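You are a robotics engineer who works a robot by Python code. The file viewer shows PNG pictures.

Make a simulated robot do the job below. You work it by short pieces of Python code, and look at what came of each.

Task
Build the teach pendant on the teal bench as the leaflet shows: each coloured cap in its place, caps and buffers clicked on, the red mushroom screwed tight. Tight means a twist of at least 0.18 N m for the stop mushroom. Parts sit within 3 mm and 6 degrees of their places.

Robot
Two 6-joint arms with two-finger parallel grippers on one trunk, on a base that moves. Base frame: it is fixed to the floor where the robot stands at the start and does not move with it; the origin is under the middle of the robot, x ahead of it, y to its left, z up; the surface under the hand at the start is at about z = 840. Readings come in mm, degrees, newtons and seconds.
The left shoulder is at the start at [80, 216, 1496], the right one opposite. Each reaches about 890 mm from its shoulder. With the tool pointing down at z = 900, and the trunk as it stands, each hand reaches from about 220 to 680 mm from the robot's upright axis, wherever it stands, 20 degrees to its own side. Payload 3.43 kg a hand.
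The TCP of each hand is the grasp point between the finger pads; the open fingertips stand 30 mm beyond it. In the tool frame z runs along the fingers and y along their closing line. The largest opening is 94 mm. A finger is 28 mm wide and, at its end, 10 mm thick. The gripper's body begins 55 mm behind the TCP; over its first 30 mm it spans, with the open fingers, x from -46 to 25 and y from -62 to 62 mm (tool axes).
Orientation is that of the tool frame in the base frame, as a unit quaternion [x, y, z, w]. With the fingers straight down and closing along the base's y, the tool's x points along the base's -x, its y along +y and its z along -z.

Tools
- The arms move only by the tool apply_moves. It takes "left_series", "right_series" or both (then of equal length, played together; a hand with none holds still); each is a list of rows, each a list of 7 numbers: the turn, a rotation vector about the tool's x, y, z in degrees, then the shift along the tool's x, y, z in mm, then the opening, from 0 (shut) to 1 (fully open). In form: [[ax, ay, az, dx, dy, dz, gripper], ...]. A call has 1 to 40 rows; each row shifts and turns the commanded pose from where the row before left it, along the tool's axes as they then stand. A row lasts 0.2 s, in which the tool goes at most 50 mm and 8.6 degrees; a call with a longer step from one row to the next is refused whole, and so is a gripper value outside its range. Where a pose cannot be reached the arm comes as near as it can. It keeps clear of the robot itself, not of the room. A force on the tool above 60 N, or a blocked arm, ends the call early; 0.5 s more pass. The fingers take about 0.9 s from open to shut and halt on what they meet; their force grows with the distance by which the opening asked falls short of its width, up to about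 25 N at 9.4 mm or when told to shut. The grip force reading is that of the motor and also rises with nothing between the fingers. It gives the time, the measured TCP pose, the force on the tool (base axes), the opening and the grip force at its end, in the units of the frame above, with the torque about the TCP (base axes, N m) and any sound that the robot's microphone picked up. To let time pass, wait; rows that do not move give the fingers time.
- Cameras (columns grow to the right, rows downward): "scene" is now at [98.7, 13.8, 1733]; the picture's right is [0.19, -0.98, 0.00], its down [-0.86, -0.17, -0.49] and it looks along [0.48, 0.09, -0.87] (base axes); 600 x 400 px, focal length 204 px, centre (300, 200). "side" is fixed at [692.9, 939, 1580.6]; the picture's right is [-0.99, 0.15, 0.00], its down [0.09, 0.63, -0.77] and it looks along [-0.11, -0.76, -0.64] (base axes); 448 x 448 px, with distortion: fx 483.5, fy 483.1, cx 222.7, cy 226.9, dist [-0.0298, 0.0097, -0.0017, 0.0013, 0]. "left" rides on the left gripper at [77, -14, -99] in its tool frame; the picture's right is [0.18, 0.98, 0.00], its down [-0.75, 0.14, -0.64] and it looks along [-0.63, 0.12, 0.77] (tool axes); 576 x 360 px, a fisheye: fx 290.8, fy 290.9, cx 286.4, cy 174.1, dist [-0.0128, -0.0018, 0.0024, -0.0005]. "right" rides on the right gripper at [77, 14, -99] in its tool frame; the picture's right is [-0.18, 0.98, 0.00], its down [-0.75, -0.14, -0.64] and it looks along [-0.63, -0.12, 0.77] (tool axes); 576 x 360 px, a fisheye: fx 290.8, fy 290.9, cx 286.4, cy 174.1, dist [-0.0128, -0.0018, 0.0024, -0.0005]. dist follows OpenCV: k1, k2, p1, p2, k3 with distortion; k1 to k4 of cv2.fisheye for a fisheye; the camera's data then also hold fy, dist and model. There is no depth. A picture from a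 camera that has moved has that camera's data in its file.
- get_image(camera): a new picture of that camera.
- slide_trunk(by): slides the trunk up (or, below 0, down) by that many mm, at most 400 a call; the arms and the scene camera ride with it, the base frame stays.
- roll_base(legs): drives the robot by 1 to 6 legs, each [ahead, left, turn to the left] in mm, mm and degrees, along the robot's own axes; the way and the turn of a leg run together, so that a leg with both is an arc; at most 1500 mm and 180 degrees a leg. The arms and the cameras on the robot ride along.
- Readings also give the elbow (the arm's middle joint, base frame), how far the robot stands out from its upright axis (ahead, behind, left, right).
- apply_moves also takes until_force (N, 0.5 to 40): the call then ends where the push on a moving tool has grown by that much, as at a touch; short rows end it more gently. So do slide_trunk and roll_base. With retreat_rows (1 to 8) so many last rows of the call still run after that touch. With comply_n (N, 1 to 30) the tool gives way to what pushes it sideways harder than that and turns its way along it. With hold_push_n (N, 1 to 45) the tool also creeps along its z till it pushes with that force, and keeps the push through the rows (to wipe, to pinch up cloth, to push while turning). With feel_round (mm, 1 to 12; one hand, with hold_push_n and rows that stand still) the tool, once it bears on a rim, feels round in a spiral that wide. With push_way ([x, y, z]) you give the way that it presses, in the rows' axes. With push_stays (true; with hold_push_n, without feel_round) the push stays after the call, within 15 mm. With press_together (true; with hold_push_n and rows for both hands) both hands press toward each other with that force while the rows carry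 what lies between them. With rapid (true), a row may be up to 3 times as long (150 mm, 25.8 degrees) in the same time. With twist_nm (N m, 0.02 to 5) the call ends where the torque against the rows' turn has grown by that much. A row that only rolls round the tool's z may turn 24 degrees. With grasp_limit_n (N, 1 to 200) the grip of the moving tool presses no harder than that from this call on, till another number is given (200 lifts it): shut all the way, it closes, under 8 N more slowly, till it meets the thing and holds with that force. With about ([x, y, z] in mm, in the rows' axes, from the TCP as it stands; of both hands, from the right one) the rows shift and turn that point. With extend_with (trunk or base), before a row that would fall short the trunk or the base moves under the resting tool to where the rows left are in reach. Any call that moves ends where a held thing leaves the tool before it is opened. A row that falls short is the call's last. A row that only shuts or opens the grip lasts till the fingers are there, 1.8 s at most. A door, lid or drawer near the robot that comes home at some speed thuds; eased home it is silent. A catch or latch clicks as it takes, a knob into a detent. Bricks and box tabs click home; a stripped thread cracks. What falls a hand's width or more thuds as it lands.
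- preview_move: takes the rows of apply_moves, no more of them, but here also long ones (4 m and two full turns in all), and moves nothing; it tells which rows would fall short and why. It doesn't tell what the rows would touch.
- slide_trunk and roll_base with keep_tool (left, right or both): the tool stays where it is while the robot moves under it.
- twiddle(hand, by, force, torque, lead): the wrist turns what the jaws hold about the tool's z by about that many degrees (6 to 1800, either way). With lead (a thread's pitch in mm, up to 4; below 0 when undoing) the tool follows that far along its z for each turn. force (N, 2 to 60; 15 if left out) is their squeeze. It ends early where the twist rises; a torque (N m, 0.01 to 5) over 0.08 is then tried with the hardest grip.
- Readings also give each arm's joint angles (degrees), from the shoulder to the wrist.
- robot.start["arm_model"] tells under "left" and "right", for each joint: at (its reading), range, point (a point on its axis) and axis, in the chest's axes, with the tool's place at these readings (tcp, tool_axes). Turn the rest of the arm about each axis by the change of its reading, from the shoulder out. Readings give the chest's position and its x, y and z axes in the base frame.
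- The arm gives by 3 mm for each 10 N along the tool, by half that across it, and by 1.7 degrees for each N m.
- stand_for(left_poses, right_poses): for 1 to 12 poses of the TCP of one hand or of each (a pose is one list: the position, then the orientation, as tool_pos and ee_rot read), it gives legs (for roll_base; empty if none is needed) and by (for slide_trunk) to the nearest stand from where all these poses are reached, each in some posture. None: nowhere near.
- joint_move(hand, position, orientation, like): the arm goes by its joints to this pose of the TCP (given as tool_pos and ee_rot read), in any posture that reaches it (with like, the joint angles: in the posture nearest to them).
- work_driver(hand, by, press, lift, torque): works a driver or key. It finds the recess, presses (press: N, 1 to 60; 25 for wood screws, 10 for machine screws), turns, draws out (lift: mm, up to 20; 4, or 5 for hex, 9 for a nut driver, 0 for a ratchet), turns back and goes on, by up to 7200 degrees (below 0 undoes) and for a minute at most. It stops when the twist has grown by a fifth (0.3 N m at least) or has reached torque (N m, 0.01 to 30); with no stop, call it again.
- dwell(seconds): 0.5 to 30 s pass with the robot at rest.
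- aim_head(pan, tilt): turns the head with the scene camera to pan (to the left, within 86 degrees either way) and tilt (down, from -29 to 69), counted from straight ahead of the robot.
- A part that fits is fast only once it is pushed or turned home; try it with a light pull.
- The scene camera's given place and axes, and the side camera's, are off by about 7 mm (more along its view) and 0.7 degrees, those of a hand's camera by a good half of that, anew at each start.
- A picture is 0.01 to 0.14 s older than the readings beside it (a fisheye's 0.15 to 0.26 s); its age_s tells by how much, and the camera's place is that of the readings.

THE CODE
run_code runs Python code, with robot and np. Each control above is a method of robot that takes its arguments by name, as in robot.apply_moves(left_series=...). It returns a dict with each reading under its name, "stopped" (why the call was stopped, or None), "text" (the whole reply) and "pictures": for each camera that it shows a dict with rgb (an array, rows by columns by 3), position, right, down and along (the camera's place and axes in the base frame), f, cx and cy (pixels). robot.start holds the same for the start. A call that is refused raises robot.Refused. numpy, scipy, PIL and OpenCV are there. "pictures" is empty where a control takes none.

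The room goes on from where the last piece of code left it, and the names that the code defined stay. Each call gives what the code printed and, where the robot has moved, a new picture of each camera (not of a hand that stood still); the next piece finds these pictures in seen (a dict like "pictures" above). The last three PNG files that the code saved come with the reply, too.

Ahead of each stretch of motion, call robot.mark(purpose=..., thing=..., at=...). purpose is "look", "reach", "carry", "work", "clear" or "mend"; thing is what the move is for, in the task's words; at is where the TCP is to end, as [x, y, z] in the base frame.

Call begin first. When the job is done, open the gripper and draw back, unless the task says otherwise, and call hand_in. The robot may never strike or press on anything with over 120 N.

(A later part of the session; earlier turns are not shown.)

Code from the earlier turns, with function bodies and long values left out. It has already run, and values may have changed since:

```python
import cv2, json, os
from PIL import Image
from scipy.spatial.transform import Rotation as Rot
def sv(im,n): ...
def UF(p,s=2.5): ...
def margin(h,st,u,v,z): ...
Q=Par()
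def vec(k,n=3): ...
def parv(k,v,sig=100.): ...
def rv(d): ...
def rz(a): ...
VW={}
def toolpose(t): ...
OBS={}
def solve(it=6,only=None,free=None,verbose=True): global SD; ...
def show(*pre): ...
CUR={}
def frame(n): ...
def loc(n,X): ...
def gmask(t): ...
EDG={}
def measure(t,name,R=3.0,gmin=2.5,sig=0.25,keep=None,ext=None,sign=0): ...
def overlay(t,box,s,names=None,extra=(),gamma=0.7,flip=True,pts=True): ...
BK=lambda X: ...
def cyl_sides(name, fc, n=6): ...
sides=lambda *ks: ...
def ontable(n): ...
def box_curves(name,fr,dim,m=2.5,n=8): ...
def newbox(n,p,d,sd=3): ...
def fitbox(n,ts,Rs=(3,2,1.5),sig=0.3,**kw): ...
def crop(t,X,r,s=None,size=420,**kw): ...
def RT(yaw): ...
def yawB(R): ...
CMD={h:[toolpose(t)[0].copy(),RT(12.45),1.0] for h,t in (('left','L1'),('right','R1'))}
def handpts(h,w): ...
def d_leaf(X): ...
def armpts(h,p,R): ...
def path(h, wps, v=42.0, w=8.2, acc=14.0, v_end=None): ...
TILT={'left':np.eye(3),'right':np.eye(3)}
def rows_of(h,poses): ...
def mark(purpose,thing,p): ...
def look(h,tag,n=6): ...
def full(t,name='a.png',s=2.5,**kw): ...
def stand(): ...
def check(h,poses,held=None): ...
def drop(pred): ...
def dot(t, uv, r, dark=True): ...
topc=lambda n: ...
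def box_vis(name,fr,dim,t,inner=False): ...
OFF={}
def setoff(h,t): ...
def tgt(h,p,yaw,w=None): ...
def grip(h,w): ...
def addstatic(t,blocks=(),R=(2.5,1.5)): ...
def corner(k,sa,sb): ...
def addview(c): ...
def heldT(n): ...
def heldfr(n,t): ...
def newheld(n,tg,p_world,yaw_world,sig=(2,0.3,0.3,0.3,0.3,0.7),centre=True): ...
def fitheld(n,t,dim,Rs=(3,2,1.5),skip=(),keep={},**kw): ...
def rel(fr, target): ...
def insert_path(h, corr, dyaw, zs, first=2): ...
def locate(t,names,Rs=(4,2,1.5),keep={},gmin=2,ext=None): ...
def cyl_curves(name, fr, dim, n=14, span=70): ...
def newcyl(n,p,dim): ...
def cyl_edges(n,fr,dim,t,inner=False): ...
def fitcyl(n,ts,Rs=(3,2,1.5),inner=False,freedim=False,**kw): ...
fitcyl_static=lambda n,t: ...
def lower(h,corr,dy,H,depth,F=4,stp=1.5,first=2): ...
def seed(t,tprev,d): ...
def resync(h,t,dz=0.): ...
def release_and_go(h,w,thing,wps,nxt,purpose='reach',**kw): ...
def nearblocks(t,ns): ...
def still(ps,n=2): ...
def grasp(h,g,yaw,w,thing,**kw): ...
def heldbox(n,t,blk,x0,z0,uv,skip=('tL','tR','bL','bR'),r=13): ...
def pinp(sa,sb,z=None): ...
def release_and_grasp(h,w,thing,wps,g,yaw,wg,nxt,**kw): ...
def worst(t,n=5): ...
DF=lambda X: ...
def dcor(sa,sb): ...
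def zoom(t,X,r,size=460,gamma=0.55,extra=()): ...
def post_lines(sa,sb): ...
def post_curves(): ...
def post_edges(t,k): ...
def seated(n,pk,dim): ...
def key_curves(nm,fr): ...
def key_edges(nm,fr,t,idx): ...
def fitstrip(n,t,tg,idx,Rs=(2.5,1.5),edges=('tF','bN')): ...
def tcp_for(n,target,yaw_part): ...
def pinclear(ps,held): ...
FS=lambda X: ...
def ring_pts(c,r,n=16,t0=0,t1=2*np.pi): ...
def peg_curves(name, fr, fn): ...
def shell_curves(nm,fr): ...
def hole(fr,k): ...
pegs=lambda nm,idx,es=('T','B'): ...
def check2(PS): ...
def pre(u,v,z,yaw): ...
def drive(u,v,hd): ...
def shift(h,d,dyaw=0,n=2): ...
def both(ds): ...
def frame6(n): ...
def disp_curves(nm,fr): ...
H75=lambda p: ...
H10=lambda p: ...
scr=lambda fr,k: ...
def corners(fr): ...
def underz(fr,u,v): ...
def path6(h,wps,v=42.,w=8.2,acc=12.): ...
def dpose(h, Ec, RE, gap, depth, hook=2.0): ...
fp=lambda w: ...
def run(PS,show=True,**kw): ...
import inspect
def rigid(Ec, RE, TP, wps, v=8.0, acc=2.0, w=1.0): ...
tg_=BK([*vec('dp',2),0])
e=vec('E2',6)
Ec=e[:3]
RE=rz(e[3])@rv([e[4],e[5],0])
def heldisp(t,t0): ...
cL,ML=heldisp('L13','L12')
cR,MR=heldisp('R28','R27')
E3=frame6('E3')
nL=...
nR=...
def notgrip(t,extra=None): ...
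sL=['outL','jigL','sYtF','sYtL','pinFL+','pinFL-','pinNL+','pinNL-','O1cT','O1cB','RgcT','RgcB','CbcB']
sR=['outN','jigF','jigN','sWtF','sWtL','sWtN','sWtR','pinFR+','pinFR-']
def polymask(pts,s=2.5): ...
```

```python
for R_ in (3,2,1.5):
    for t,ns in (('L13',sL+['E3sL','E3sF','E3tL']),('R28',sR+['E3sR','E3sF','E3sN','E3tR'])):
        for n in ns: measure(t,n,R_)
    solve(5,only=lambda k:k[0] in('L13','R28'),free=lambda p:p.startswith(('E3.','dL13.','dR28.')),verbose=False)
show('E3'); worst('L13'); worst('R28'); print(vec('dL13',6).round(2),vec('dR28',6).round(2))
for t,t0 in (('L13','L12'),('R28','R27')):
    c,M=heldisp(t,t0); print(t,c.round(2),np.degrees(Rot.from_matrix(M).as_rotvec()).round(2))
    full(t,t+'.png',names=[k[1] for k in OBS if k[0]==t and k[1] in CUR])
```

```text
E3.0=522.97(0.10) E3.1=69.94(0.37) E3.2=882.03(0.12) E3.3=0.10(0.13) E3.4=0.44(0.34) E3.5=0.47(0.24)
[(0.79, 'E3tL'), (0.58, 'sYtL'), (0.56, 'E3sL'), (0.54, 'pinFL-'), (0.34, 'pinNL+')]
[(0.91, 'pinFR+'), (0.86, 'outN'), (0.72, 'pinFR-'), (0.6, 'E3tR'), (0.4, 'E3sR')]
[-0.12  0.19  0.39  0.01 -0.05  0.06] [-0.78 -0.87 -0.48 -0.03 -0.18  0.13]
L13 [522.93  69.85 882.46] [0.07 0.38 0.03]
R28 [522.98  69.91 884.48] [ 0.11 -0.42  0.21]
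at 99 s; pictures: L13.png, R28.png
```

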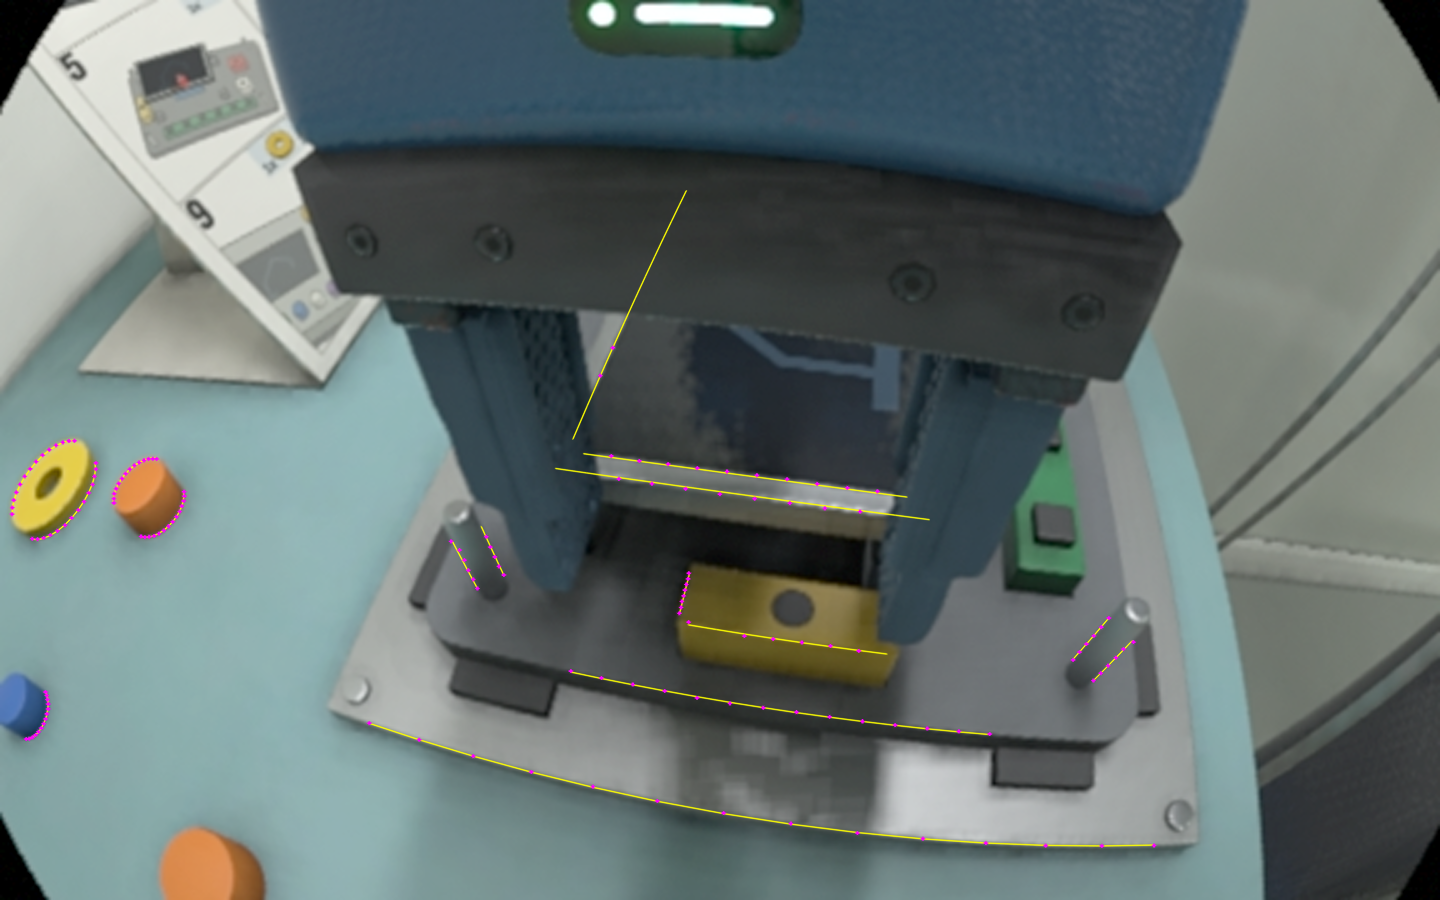

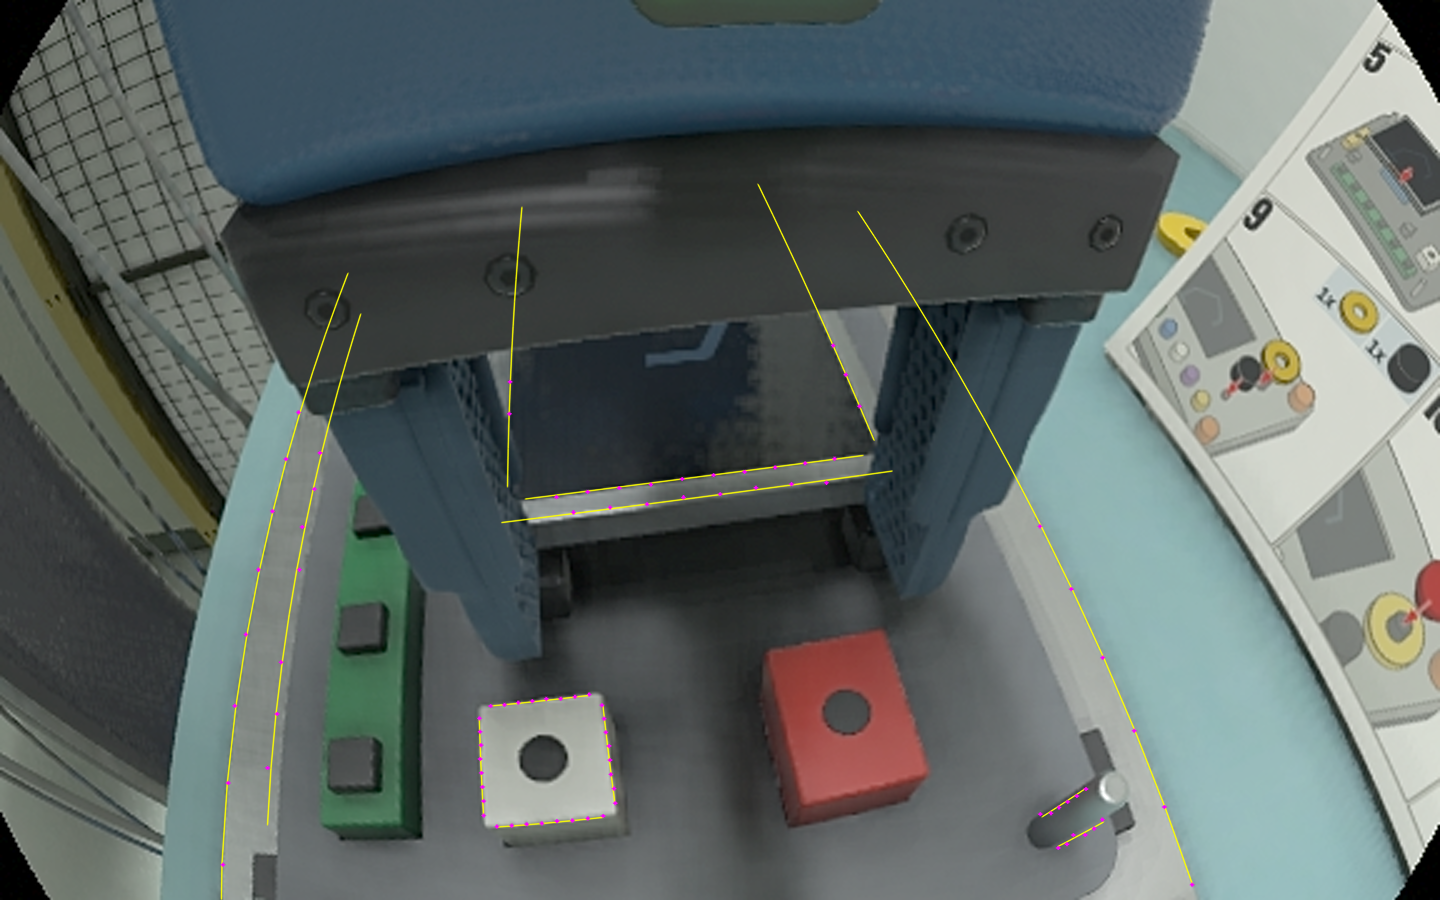

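```python
OBS.pop(('R28','outN'),None); EDG.pop(('R28','outN'),None)
solve(5,only=lambda k:k[0] in('L13','R28'),free=lambda p:p.startswith(('E3.','dL13.','dR28.')),verbose=False); show('E3'); print(vec('dR28',6).round(2))
ns=['poNRbeA','poNRboB','poNRloB','poFRbeA','poFRboB','poFRloB','poNRseA','poFRseA','E3bR','E3tR']
im=overlay('R28',(200,95,390,175),7,names=ns); sv(im,'a.png')
rgb=VW['R28']['f32']; c_=np.clip((rgb[95:175,200:390]/110.),0,1)**0.7*255
Image.fromarray(c_.astype(np.uint8)[::-1,::-1]).resize((190*7,80*7),Image.BICUBIC).save('b.png')
e=vec('E3',6); Ec3=e[:3]; RE3=rz(e[3])@rv([e[4],e[5],0])
for h,t in (('left','L13'),('right','R28')):
    p,R=toolpose(t); print(h,p.round(1))
    for y in (-1,1):
        tip=p+R@np.array([-14,y*(CMD[h][2]*47+5),30]); print('   tip in disp frame',(RE3.T@(tip-Ec3)).round(1),'above plate',(tip[2]-859.4).round(1))
```

```text
E3.0=522.98(0.10) E3.1=69.92(0.37) E3.2=882.02(0.12) E3.3=0.09(0.13) E3.4=0.40(0.34) E3.5=0.44(0.24)
[-0.77 -0.88 -0.46 -0.03 -0.17  0.13]
left [521.8 157.1 917. ]
   tip in disp frame [-38.1  73.1   4.2] above plate 27.6
   tip in disp frame [35.9 73.1  4.9] above plate 27.7
right [522.7 -17.7 914.7]
   tip in disp frame [ 40.8 -73.    4. ] above plate 25.7
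   tip in disp frame [-41.2 -73.2   2.8] above plate 25.2
at 99 s; pictures: a.png, b.png
```

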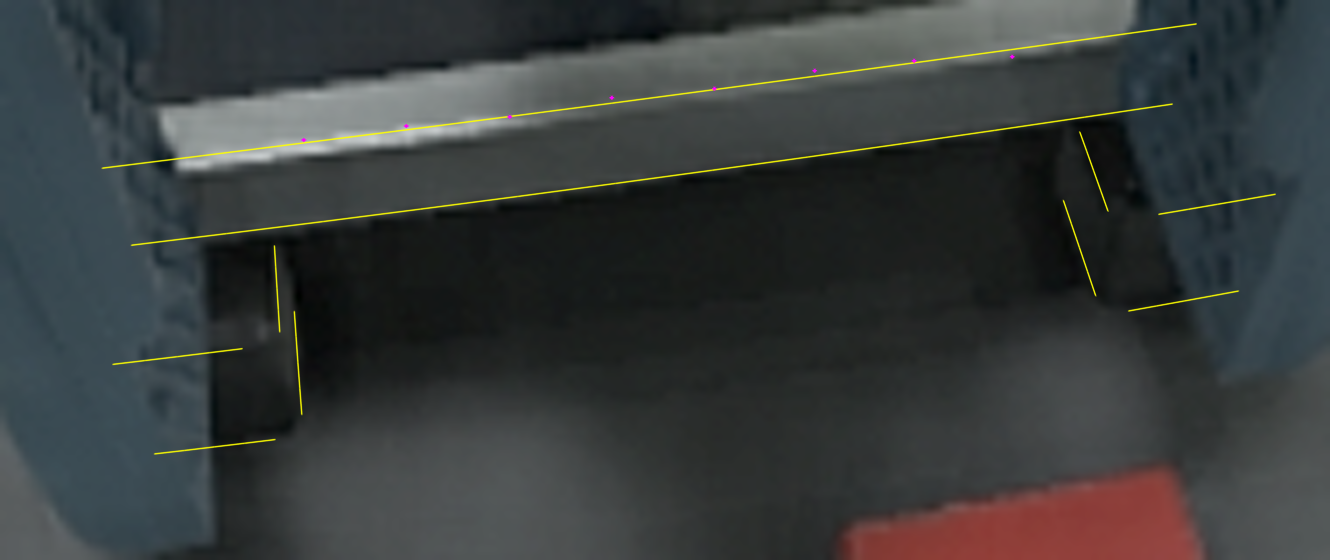

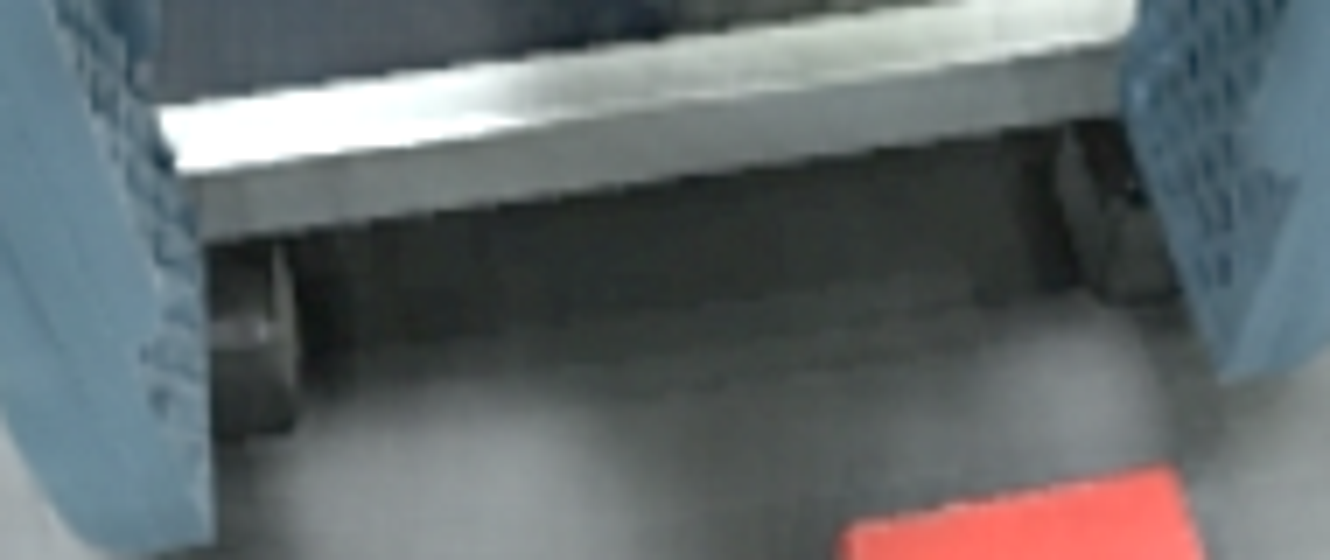

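```python
TP={'left':toolpose('L13')[0],'right':toolpose('R28')[0]}
Rl=rz(Q['B.3'])@rv([0.0,0.1,0])
PS,G_=rigid(Ec3,RE3,TP,[(np.array([tg_[0],tg_[1],Ec3[2]-3.5]),Rl),(np.array([tg_[0],tg_[1],Ec3[2]-10.3]),Rl)],v=2.0,acc=0.9,w=0.3)
print(G_.round(2))
PS={h:still(v) for h,v in PS.items()}
mark('carry','display',PS['right'][-1][0])
r=run(PS,hold_push_n=20,press_together=True)
print([l for l in r['text'].split('\n') if 'sound' in l or 'heard' in l])
look('left','L14'); look('right','R29')
for t,tp in (('L14','L13'),('R29','R28')):
    for i in range(6): Q[f'd{t}.{i}']=Q[f'd{tp}.{i}']
parv('E4',[tg_[0],tg_[1],Ec3[2]-10.3,0,0,0],[2,2,1.5,1,1,1]); E4=frame6('E4'); disp_curves('E4',E4)
sR.remove('outN')
for R_ in (4,2,1.5):
    for t,ns in (('L14',sL+['E4sL','E4sF','E4tL']),('R29',sR+['E4sR','E4sF','E4sN','E4bR'])):
        for n in ns: measure(t,n,R_)
    solve(5,only=lambda k:k[0] in('L14','R29'),free=lambda p:p.startswith(('E4.','dL14.','dR29.')),verbose=False)
show('E4'); worst('L14'); worst('R29'); print(vec('dL14',6).round(2),vec('dR29',6).round(2))
for t in ('L14','R29'): full(t,t+'.png',names=[k[1] for k in OBS if k[0]==t and k[1] in CUR])
```

```text
[[523.51  69.47 881.62  -0.08  -0.07  -0.  ]
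 [524.54  68.6  880.73  -0.23  -0.2   -0.01]
 [525.49  67.8  879.45  -0.37  -0.32  -0.02]
 [525.71  67.61 877.72  -0.4   -0.35  -0.02]
 [525.71  67.61 875.93  -0.4   -0.35  -0.02]
 [525.71  67.61 874.14  -0.4   -0.35  -0.02]
 [525.71  67.61 872.52  -0.4   -0.35  -0.02]
 [525.71  67.61 871.72  -0.4   -0.35  -0.02]]
stopped: None | t 101.2
left uvz [524.6 154.7 907. ] yaw -89.85 zax [ 0.44 -0.52] F [ 1.7 21.3  5. ] T [0.58 0.19 0.16] w 64.0 gf 0.0 q [-34.4, -7.9, 0.0, 109.1, 0.2, -100.6, -53.0]
right uvz [525.4 -18.5 905.9] yaw 89.99 zax [0.2  0.47] F [ -1.8 -22.    0.6] T [-0.57  0.01  0.13] w 72.7 gf 0.6 q [-17.2, -13.0, 0.0, 113.5, 0.4, -100.2, -75.2]
{'left_mean force': [-1.83, 19.75, 3.63], 'right_mean force': [0.9, -19.28, -0.11]}
[]
E4.0=526.20(0.10) E4.1=66.87(0.29) E4.2=872.48(0.11) E4.3=0.21(0.12) E4.4=-0.41(0.28) E4.5=0.39(0.22)
[(0.88, 'E4sL'), (0.6, 'pinFL-'), (0.51, 'pinFL+'), (0.48, 'E4tL'), (0.42, 'sYtL')]
[(0.51, 'sWtF'), (0.39, 'jigN'), (0.29, 'pinFR+'), (0.27, 'E4bR'), (0.23, 'sWtR')]
[-0.02  0.07  0.24  0.04 -0.02 -0.05] [ 0.14 -1.72  0.51 -0.02 -0.13 -0.02]
at 101 s; pictures: scene, right, left, side, L14.png, R29.png
```

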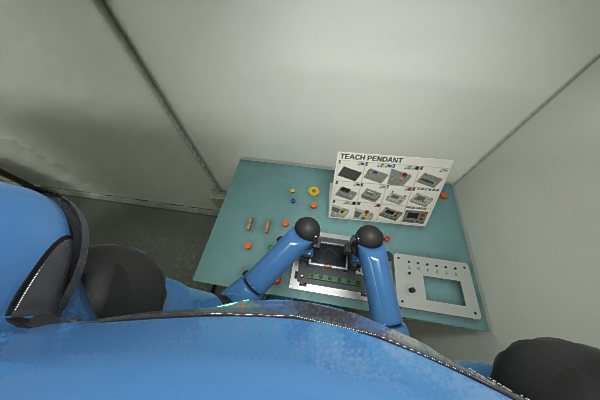

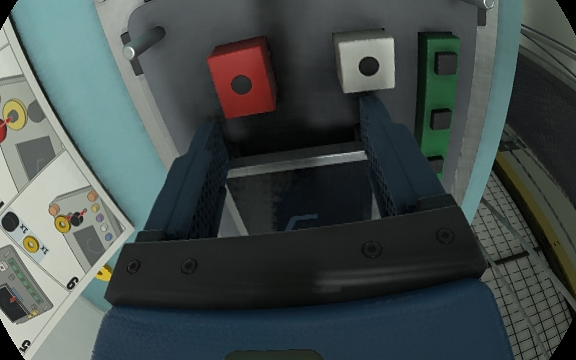

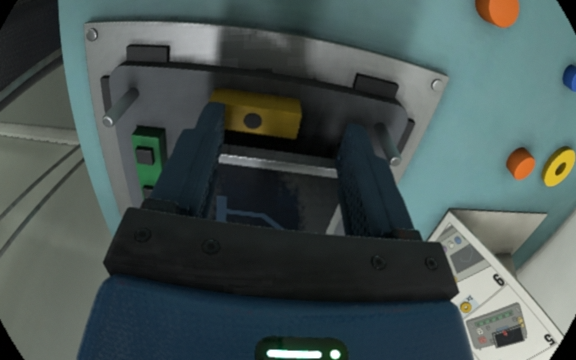

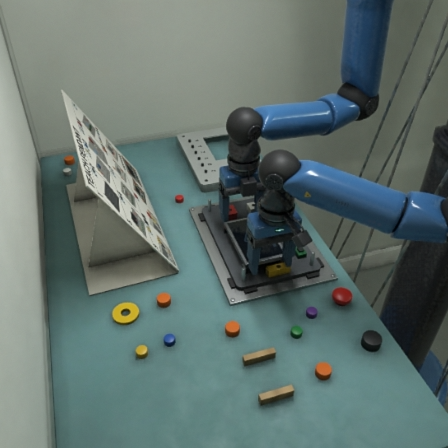

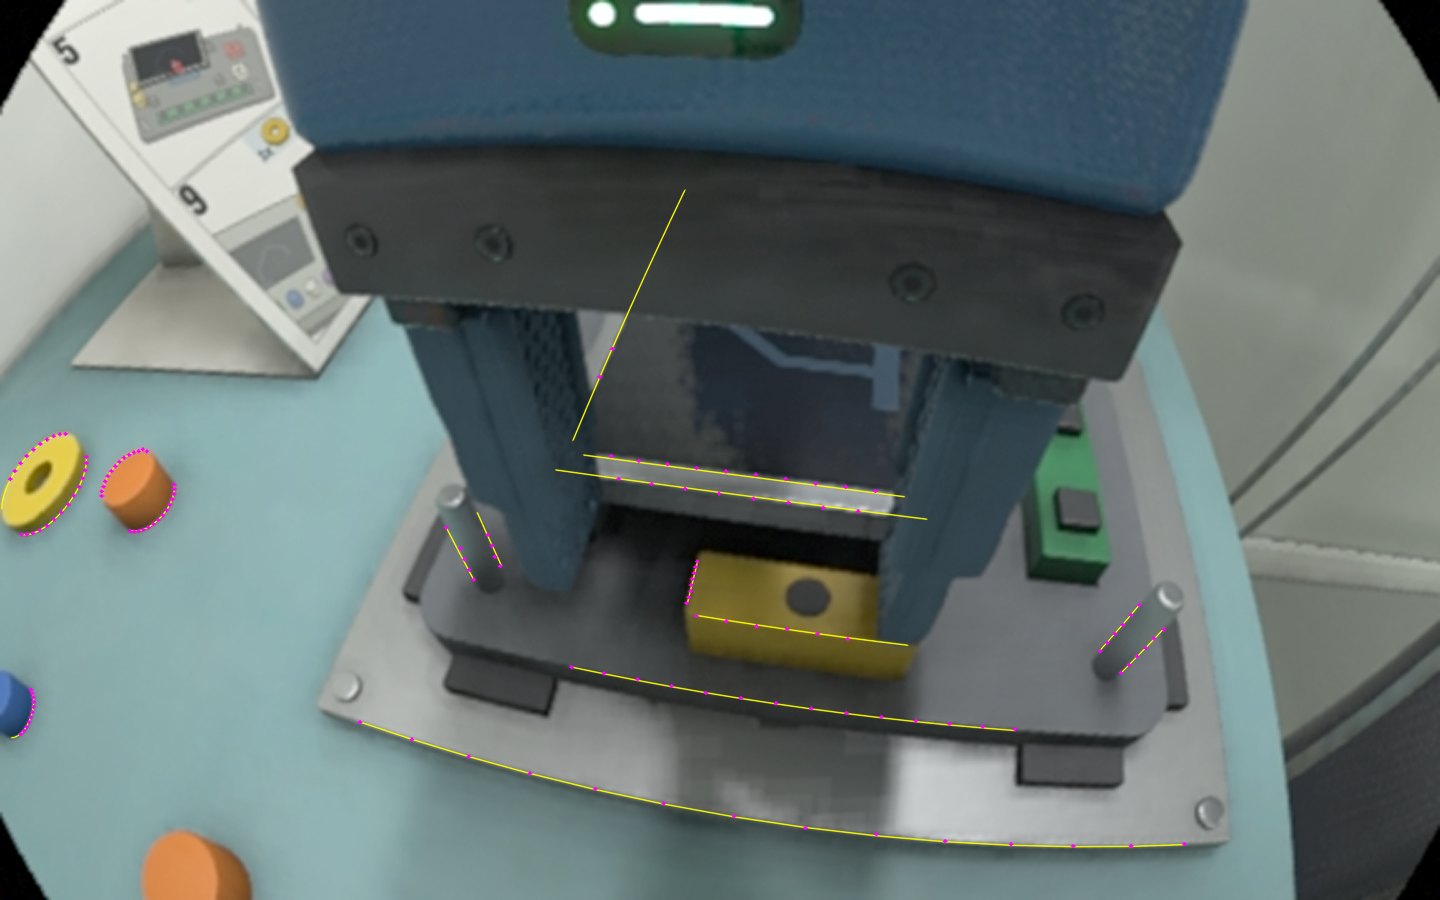

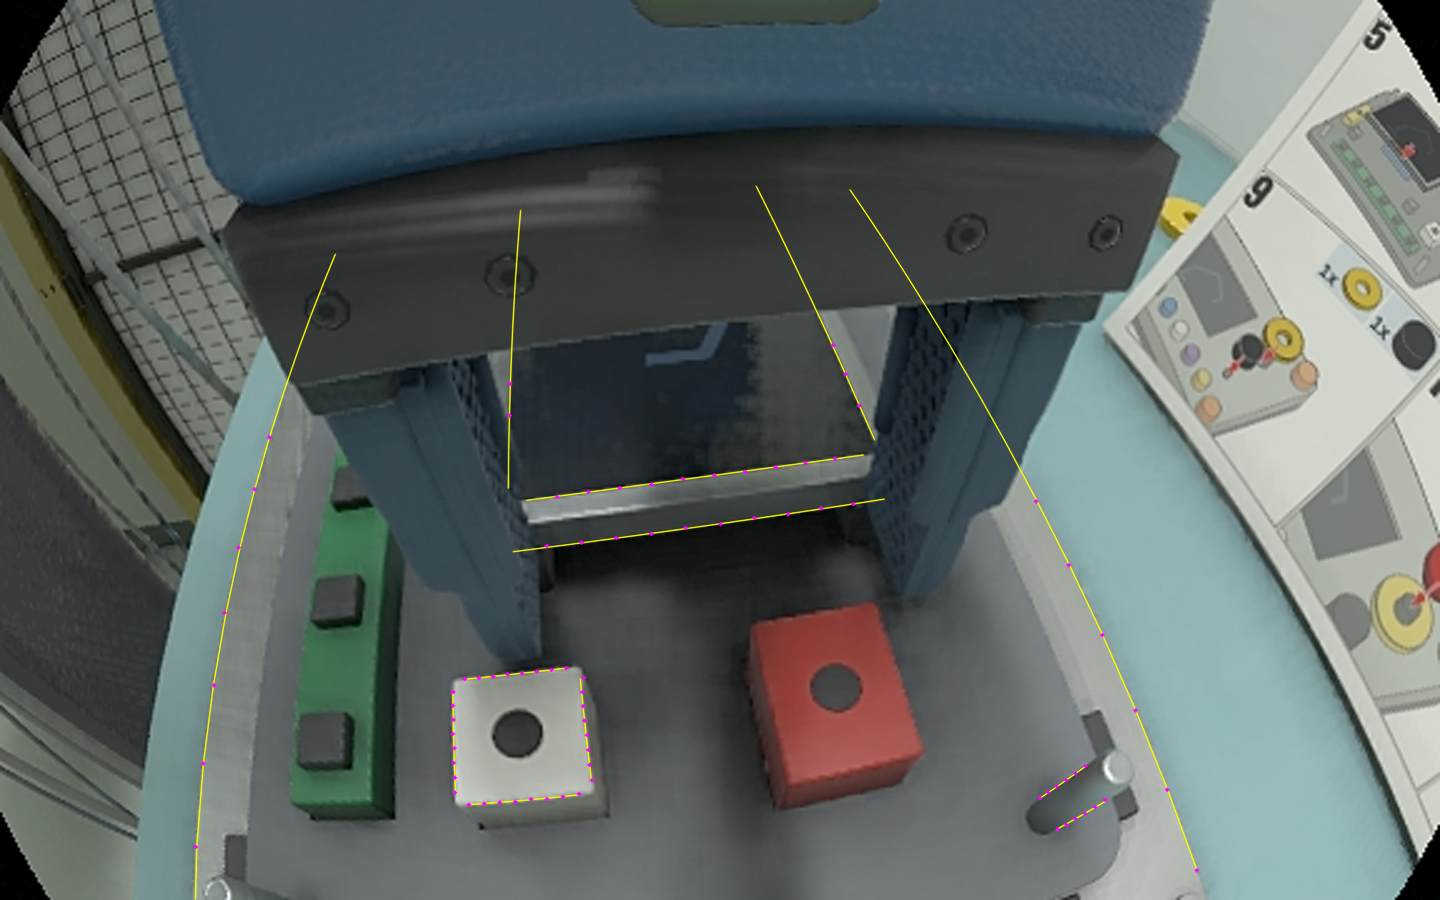

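```python
mark('clear','display',CMD['right'][0]+[0,-2,25])
r=run({'left':shift('left',[0,0,1.0],0,3)+[shift('left',[0,0,1.0],0,1)[0]]*1,'right':still([tuple(CMD['right'])],3)},hold_push_n=1,press_together=True)
print([l for l in r['text'].split('\n') if 'sound' in l or 'heard' in l])
```

```text
stopped: None | t 102.2
left uvz [527.6 154.2 907.8] yaw -90.02 zax [ 0.67 -1.68] F [-0.9  4.4 -0.7] T [ 0.1  -0.01  0.03] w 64.0 gf 0.1 q [-33.7, -8.3, 0.0, 109.6, 1.1, -99.8, -53.7]
right uvz [527.6 -20.4 906.7] yaw 90.0 zax [0.46 1.59] F [-0.1 -2.1  0.2] T [-0.07 -0.03 -0.02] w 72.3 gf 0.0 q [-16.1, -13.1, 0.0, 113.7, 1.5, -99.9, -76.1]
[]
at 102 s; pictures: scene, side
```

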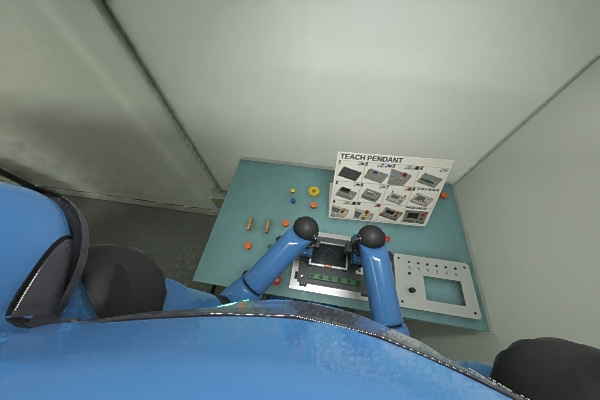

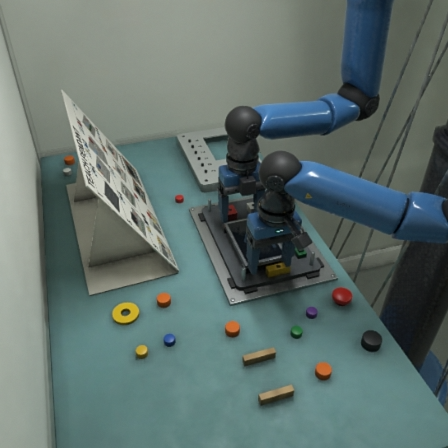

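```python
def fitdisp(nm,tl,tr,init,pl=None,pr=None,eL=('sL','sF','tL'),eR=('sR','sF','sN','bR'),L=None,Rr=None,Rs=(4,2,1.5)):
    parv(nm,list(init),[2,2,2,1,1,1]); fr=frame6(nm); disp_curves(nm,fr)
    for R_ in Rs:
        for t,ns in ((tl,(L or sL)+[nm+x for x in eL]),(tr,(Rr or sR)+[nm+x for x in eR])):
            if t:
                for n in ns: measure(t,n,R_)
        solve(5,only=lambda k:k[0] in(tl,tr),free=lambda p:p.startswith((nm+'.',f'd{tl}.',f'd{tr}.')),verbose=False)
    show(nm)
    for t in (tl,tr):
        if t: worst(t); print(t,toolpose(t)[0].round(1),vec('d'+t,6).round(2)); full(t,t+'.png',names=[k[1] for k in OBS if k[0]==t and k[1] in CUR])
look('left','L15'); look('right','R30')
fitdisp('E5','L15','R30',vec('E4',6))
print(toolpose('L14')[0].round(1),toolpose('R29')[0].round(1))
```

```text
E5.0=526.02(0.09) E5.1=66.45(0.33) E5.2=870.20(0.11) E5.3=0.30(0.13) E5.4=-0.40(0.31) E5.5=0.05(0.21)
[(0.96, 'sYtF'), (0.89, 'pinFL-'), (0.63, 'E5sL'), (0.52, 'E5tL'), (0.27, 'sYtL')]
L15 [526.  155.5 908. ] [-0.7   0.68  0.13 -0.01 -0.01  0.04]
[(0.33, 'sWtR'), (0.32, 'jigN'), (0.3, 'sWtF'), (0.23, 'E5sF'), (0.21, 'E5sR')]
R30 [527.3 -21.2 906.9] [-0.34 -0.97  0.07 -0.06 -0.08 -0.04]
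[524.3 155.  907.4] [525.8 -20.3 906.3]
at 102 s; pictures: L15.png, R30.png
```

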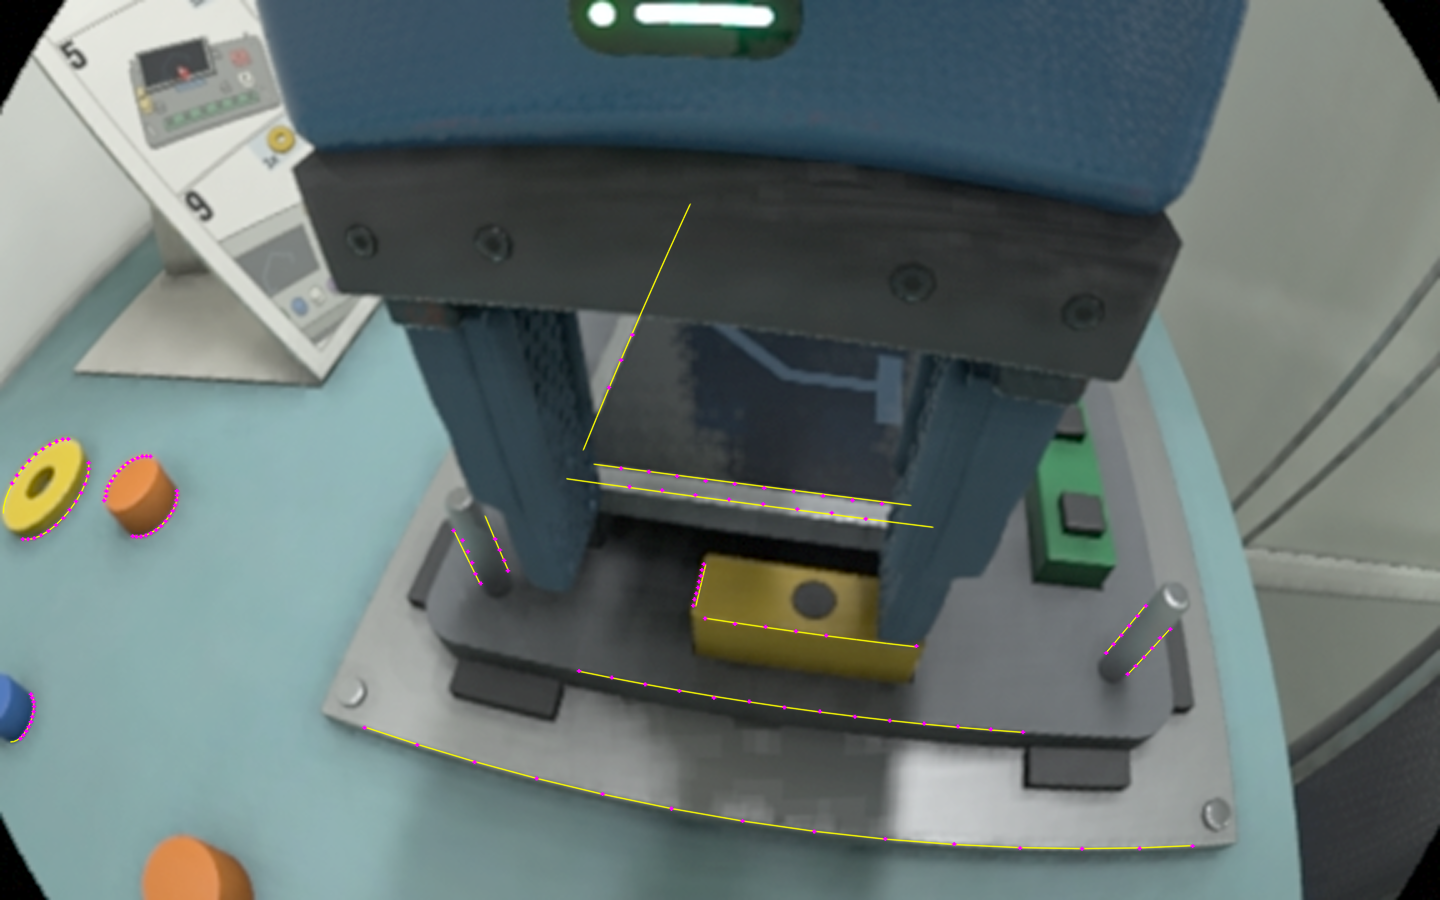

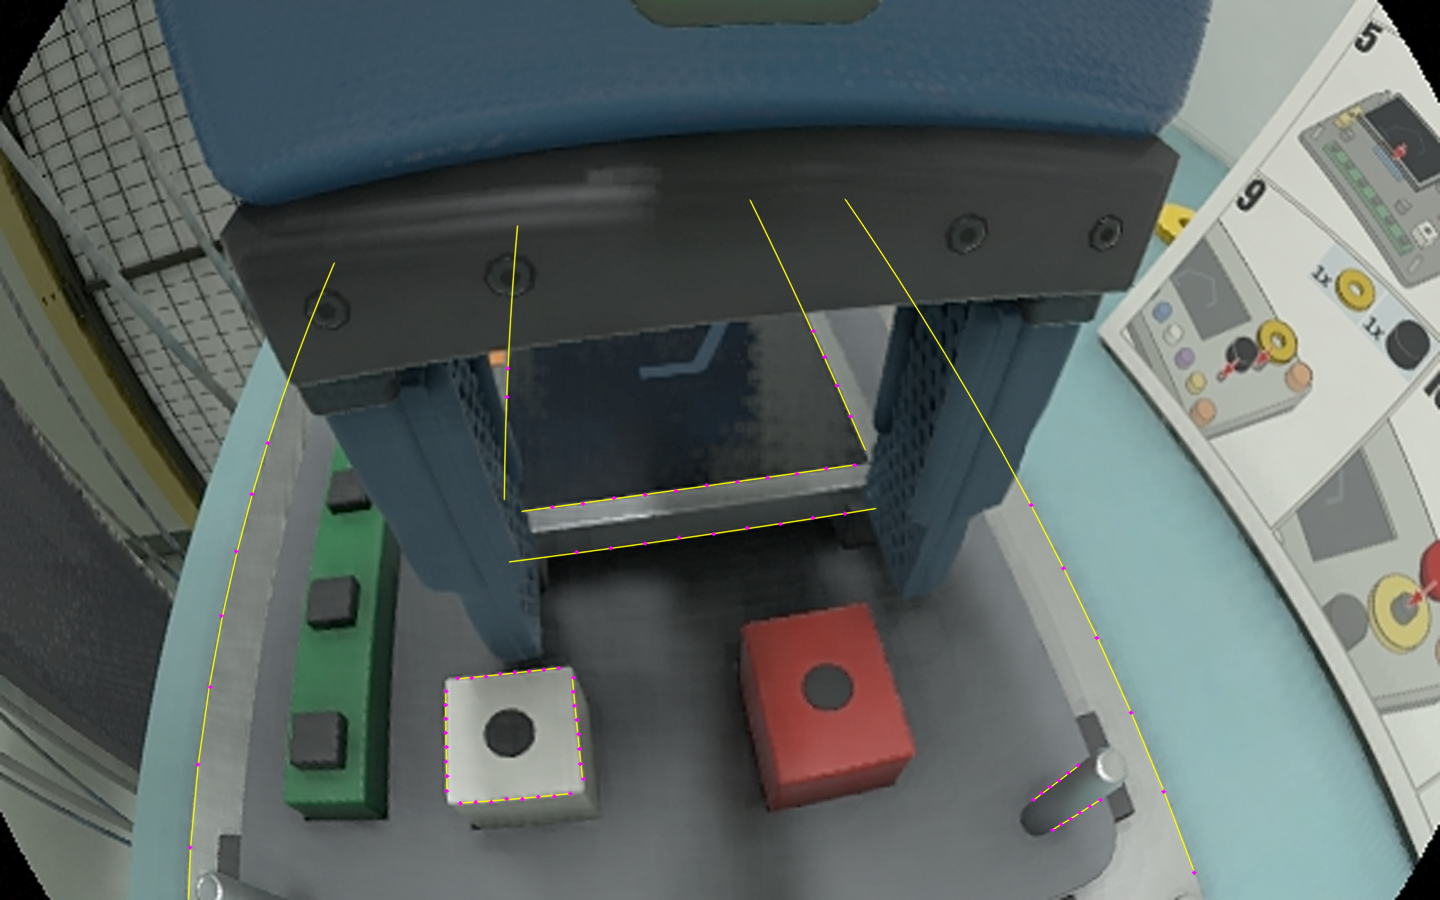

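```python
print(TILT, OFF); show('F')
for h,t in (('left','L15'),('right','R30')): print(h,CMD[h][0].round(1),toolpose(t)[0].round(1),np.degrees(Rot.from_matrix(toolpose(t)[1]@CMD[h][1].T).as_rotvec()).round(2))
```

```text
{'left': array([[1., 0., 0.],
       [0., 1., 0.],
       [0., 0., 1.]]), 'right': array([[1., 0., 0.],
       [0., 1., 0.],
       [0., 0., 1.]])} {'right': array([0., 0., 0., 0.]), 'left': array([0., 0., 0., 0.])}
F.0=482.89(0.39) F.1=-326.65(0.39) F.2=865.93(0.37) F.3=180.20(0.05)
left [527.6 154.2 907.8] [526.  155.5 908. ] [0.35 0.06 0.17]
right [527.6 -20.4 906.7] [527.3 -21.2 906.9] [-0.15 -0.    0.22]
at 102 s; pictures: none, as the robot has not moved
```

```python
aG=-(Q['Fo.0']+(Q['Fw.2']-Q['Fw.0']))/2; bG=-7.6; print('grip a',aG,'width',Q['Fo.0']-(Q['Fw.2']-Q['Fw.0']))
gF=FS([aG,bG,30-7]); print(gF)
def first(h,d): p,R,g=CMD[h]; return (p+d,R.copy(),g)
sav={h:[np.copy(x) for x in CMD[h]] for h in CMD}
f_={'left':first('left',[0,1.5,0.2]),'right':first('right',[0,-1.0,0.3])}
for h in f_: CMD[h]=[f_[h][0].copy(),f_[h][1].copy(),float(f_[h][2])]
pl,Rl_,_=CMD['left']; pr,Rr_,_=CMD['right']
psL=path6('left',[(pl+[0,0.7,9],Rl_,64),(pl+[-1,12,26],RT(-88),62),(np.array([520,256,938.]),RT(-42),44)],v=24,acc=6)
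psR=path6('right',[(pr+[0,-0.2,12],Rr_,72),(pr+[1,-14,30],RT(90),74),(np.array([536,-160,944.]),RT(90),84),(np.r_[gF[0],gF[1]+22,926],RT(90.2),85),(np.r_[gF[:2],906],RT(90.2),85)],v=42,acc=8)
for h in sav: CMD[h]=[sav[h][0],sav[h][1],float(sav[h][2])]
PS={'left':[f_['left']]+psL,'right':still([f_['right']]+psR)}
print(len(psL),len(psR),check2(PS),[check(h,PS[h]) for h in PS],[pinclear(PS[h],handpts(h,72)) for h in PS])
print(np.array([p for p,R,g in PS['right']]).round(1)); print(np.array([p for p,R,g in PS['left']]).round(1))
# later carry
Rg_=RT(90.2); shell=np.array([FS([a,b,z]) for z in (0,-26) for a,b in [(a,b) for a in np.linspace(-95,95,11) for b in (-140,140)]+[(a,b) for b in np.linspace(-140,140,15) for a in (-95,95)]])
heldS=(shell-gF)@Rg_
pc=BK([1.3+aG,bG,0]); print(pc)
CMD['right']=[gF.copy(),Rg_,0.]; CMD['left']=[PS['left'][-1][0],PS['left'][-1][1],0.45]
zc=859.4+33.4+26+23+9
car=path('right',[(gF[0],gF[1],gF[2]+22,90.2),(525,-290,zc-4,78),(470,-170,zc,10),(446,-50,zc,-58),(pc[0],pc[1],zc-3,-89.94)],v=30,w=6.5,acc=6)
print(len(car),check('right',car,heldS),pinclear(car,heldS))
for p,R,g in car[::3]:
    X=heldS@R.T+p; print(p.round(0),round(yawB(R)),'u',X[:,0].min().round(),X[:,0].max().round(),'v',X[:,1].min().round(),X[:,1].max().round(),'zb',X[:,2].min().round(),'leaf',d_leaf(X).min().round(),'arm',round(margin('right',stand(),*p)))
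for h in sav: CMD[h]=[sav[h][0],sav[h][1],float(sav[h][2])]
allr=PS['right'][:-2]+[(gF,Rg_,0.8)]+car[1::2]+[car[-1]]
print(len(allr),robot.preview_move(right_series=rows_of('right',allr))['text'][:600])
```

```text
grip a -59.353443612582446 width 70.78642307335336
[ 542.21727479 -318.84115371  888.92509286]
10 13 88 [{'leaf': 153, 'wallR': 623, 'wallF': 386, 'other': 87, 'tipz': 877, 'arm': 41}, {'leaf': 132, 'wallR': 88, 'wallF': 381, 'other': 86, 'tipz': 876, 'arm': 34}] [np.float64(10.0), np.float64(18.7)]
[[ 527.6  -21.4  907. ]
 [ 527.6  -21.4  914.2]
 [ 527.8  -24.9  927.9]
 [ 529.1  -42.7  938.2]
 [ 530.9  -71.3  941.2]
 [ 533.1 -107.2  943.1]
 [ 535.2 -145.   943.9]
 [ 537.2 -182.7  943.5]
 [ 539.4 -220.4  940.7]
 [ 541.2 -256.   935.7]
 [ 542.1 -284.2  929.6]
 [ 542.2 -304.1  921.8]
 [ 542.2 -314.1  911.4]
 [ 542.2 -318.8  906. ]
 [ 542.2 -318.8  906. ]
 [ 542.2 -318.8  906. ]]
[[527.6 155.7 908. ]
 [527.6 156.1 913.9]
 [527.4 159.5 925.3]
 [526.1 173.2 934.6]
 [524.4 194.9 936.5]
 [523.1 211.6 937.3]
 [522.1 225.8 937.7]
 [521.2 238.6 937.9]
 [520.6 247.5 938. ]
 [520.2 253.2 938. ]
 [520.  256.  938. ]]
[448.40273174  29.99647114 859.42726313]
33 {'leaf': 83, 'wallR': 45, 'wallF': 335, 'other': 43, 'tipz': 865, 'arm': 29} 6.9
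[ 542. -319.  895.] 90 u 387.0 578.0 v -467.0 -186.0 zb 846.0 leaf 139.0 arm 80
[ 532. -303.  939.] 84 u 363.0 582.0 v -453.0 -154.0 zb 890.0 leaf 142.0 arm 39
[ 511. -263.  949.] 64 u 308.0 600.0 v -412.0 -77.0 zb 900.0 leaf 129.0 arm 29
[ 493. -229.  950.] 45 u 280.0 612.0 v -359.0 -26.0 zb 901.0 leaf 119.0 arm 30
[ 479. -197.  951.] 26 u 279.0 614.0 v -293.0 -0.0 zb 902.0 leaf 119.0 arm 33
[ 468. -164.  951.] 6 u 304.0 604.0 v -216.0 4.0 zb 902.0 leaf 128.0 arm 38
[ 459. -132.  951.] -13 u 307.0 622.0 v -196.0 52.0 zb 902.0 leaf 105.0 arm 43
[451. -99. 951.] -32 u 307.0 645.0 v -200.0 110.0 zb 902.0 leaf 86.0 arm 47
[446. -64. 951.] -51 u 326.0 650.0 v -189.0 148.0 zb 902.0 leaf 84.0 arm 48
[446. -21. 950.] -71 u 364.0 636.0 v -158.0 170.0 zb 901.0 leaf 96.0 arm 45
[448.  19. 948.] -86 u 402.0 611.0 v -115.0 177.0 zb 899.0 leaf 117.0 arm 42
32 every row is in reach
at 102 s; pictures: scene, side
```

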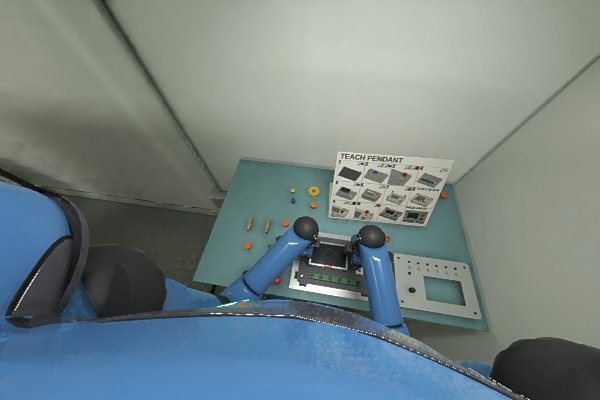

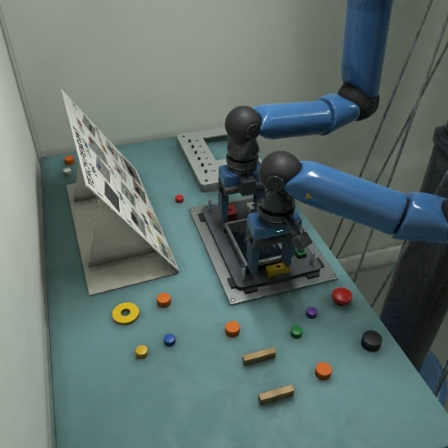

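```python
mark('reach','front shell',PS['right'][-1][0])
r=run(PS)
look('left','L16'); look('right','R31')
FE=[n for n in CUR if n.startswith('F') and n[1] in 'obwhpks' and len(n)<7]
print(FE)
full('R31','R31.png',names=FE)
full('L16','L16.png',names=['outL','jigL','jigN','sYtF','sYtL','sYtN','sYtR','pinFL+','pinFL-','pinNL+','pinNL-','O1cT','O1cB','O2cT','O2cB','O3cT','O3cB','CgcT','CgcB','CpcT','CpcB','E5sL','E5sN','E5tL','E5tN'])
```

```text
stopped: None | t 105.5
left uvz [518.7 256.5 938.8] yaw -41.91 zax [ 0.11 -0.31] F [ 0.5 -1.1 -0.1] T [-0.   -0.02  0.01] w 44.7 gf 0.1 q [-16.7, -15.8, 0.0, 121.7, 0.2, -105.7, -22.7]
right uvz [ 542.6 -318.8  903.1] yaw 89.99 zax [-0.01 -0.16] F [-0.2  0.5 -0.3] T [ 0.02  0.02 -0.01] w 84.1 gf 0.1 q [36.4, 1.0, 0.0, 99.2, -0.1, -100.2, -129.0]
{'left_mean force': [0.46, 0.16, 0.02], 'right_mean force': [-0.02, 0.01, 0.02]}
['FoF', 'FoN', 'FoL', 'FoR', 'FbF', 'FbN', 'FbL', 'FbR', 'FwF', 'FwN', 'FwL', 'FwR', 'FhFL', 'FhFR', 'FhNL', 'FhNR', 'Fp0T', 'Fp0B', 'Fp0S+', 'Fp0S-', 'Fp1T', 'Fp1B', 'Fp1S+', 'Fp1S-', 'Fp2T', 'Fp2B', 'Fp2S+', 'Fp2S-', 'Fp3T', 'Fp3B', 'Fp3S+', 'Fp3S-', 'Fp4T', 'Fp4B', 'Fp4S+', 'Fp4S-', 'Fp5T', 'Fp5B', 'Fp5S+', 'Fp5S-', 'FkT', 'FkB', 'FkS+', 'FkS-', 'FsT', 'FsB', 'FsS+', 'FsS-']
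at 106 s; pictures: scene, right, left, side, R31.png, L16.png
```

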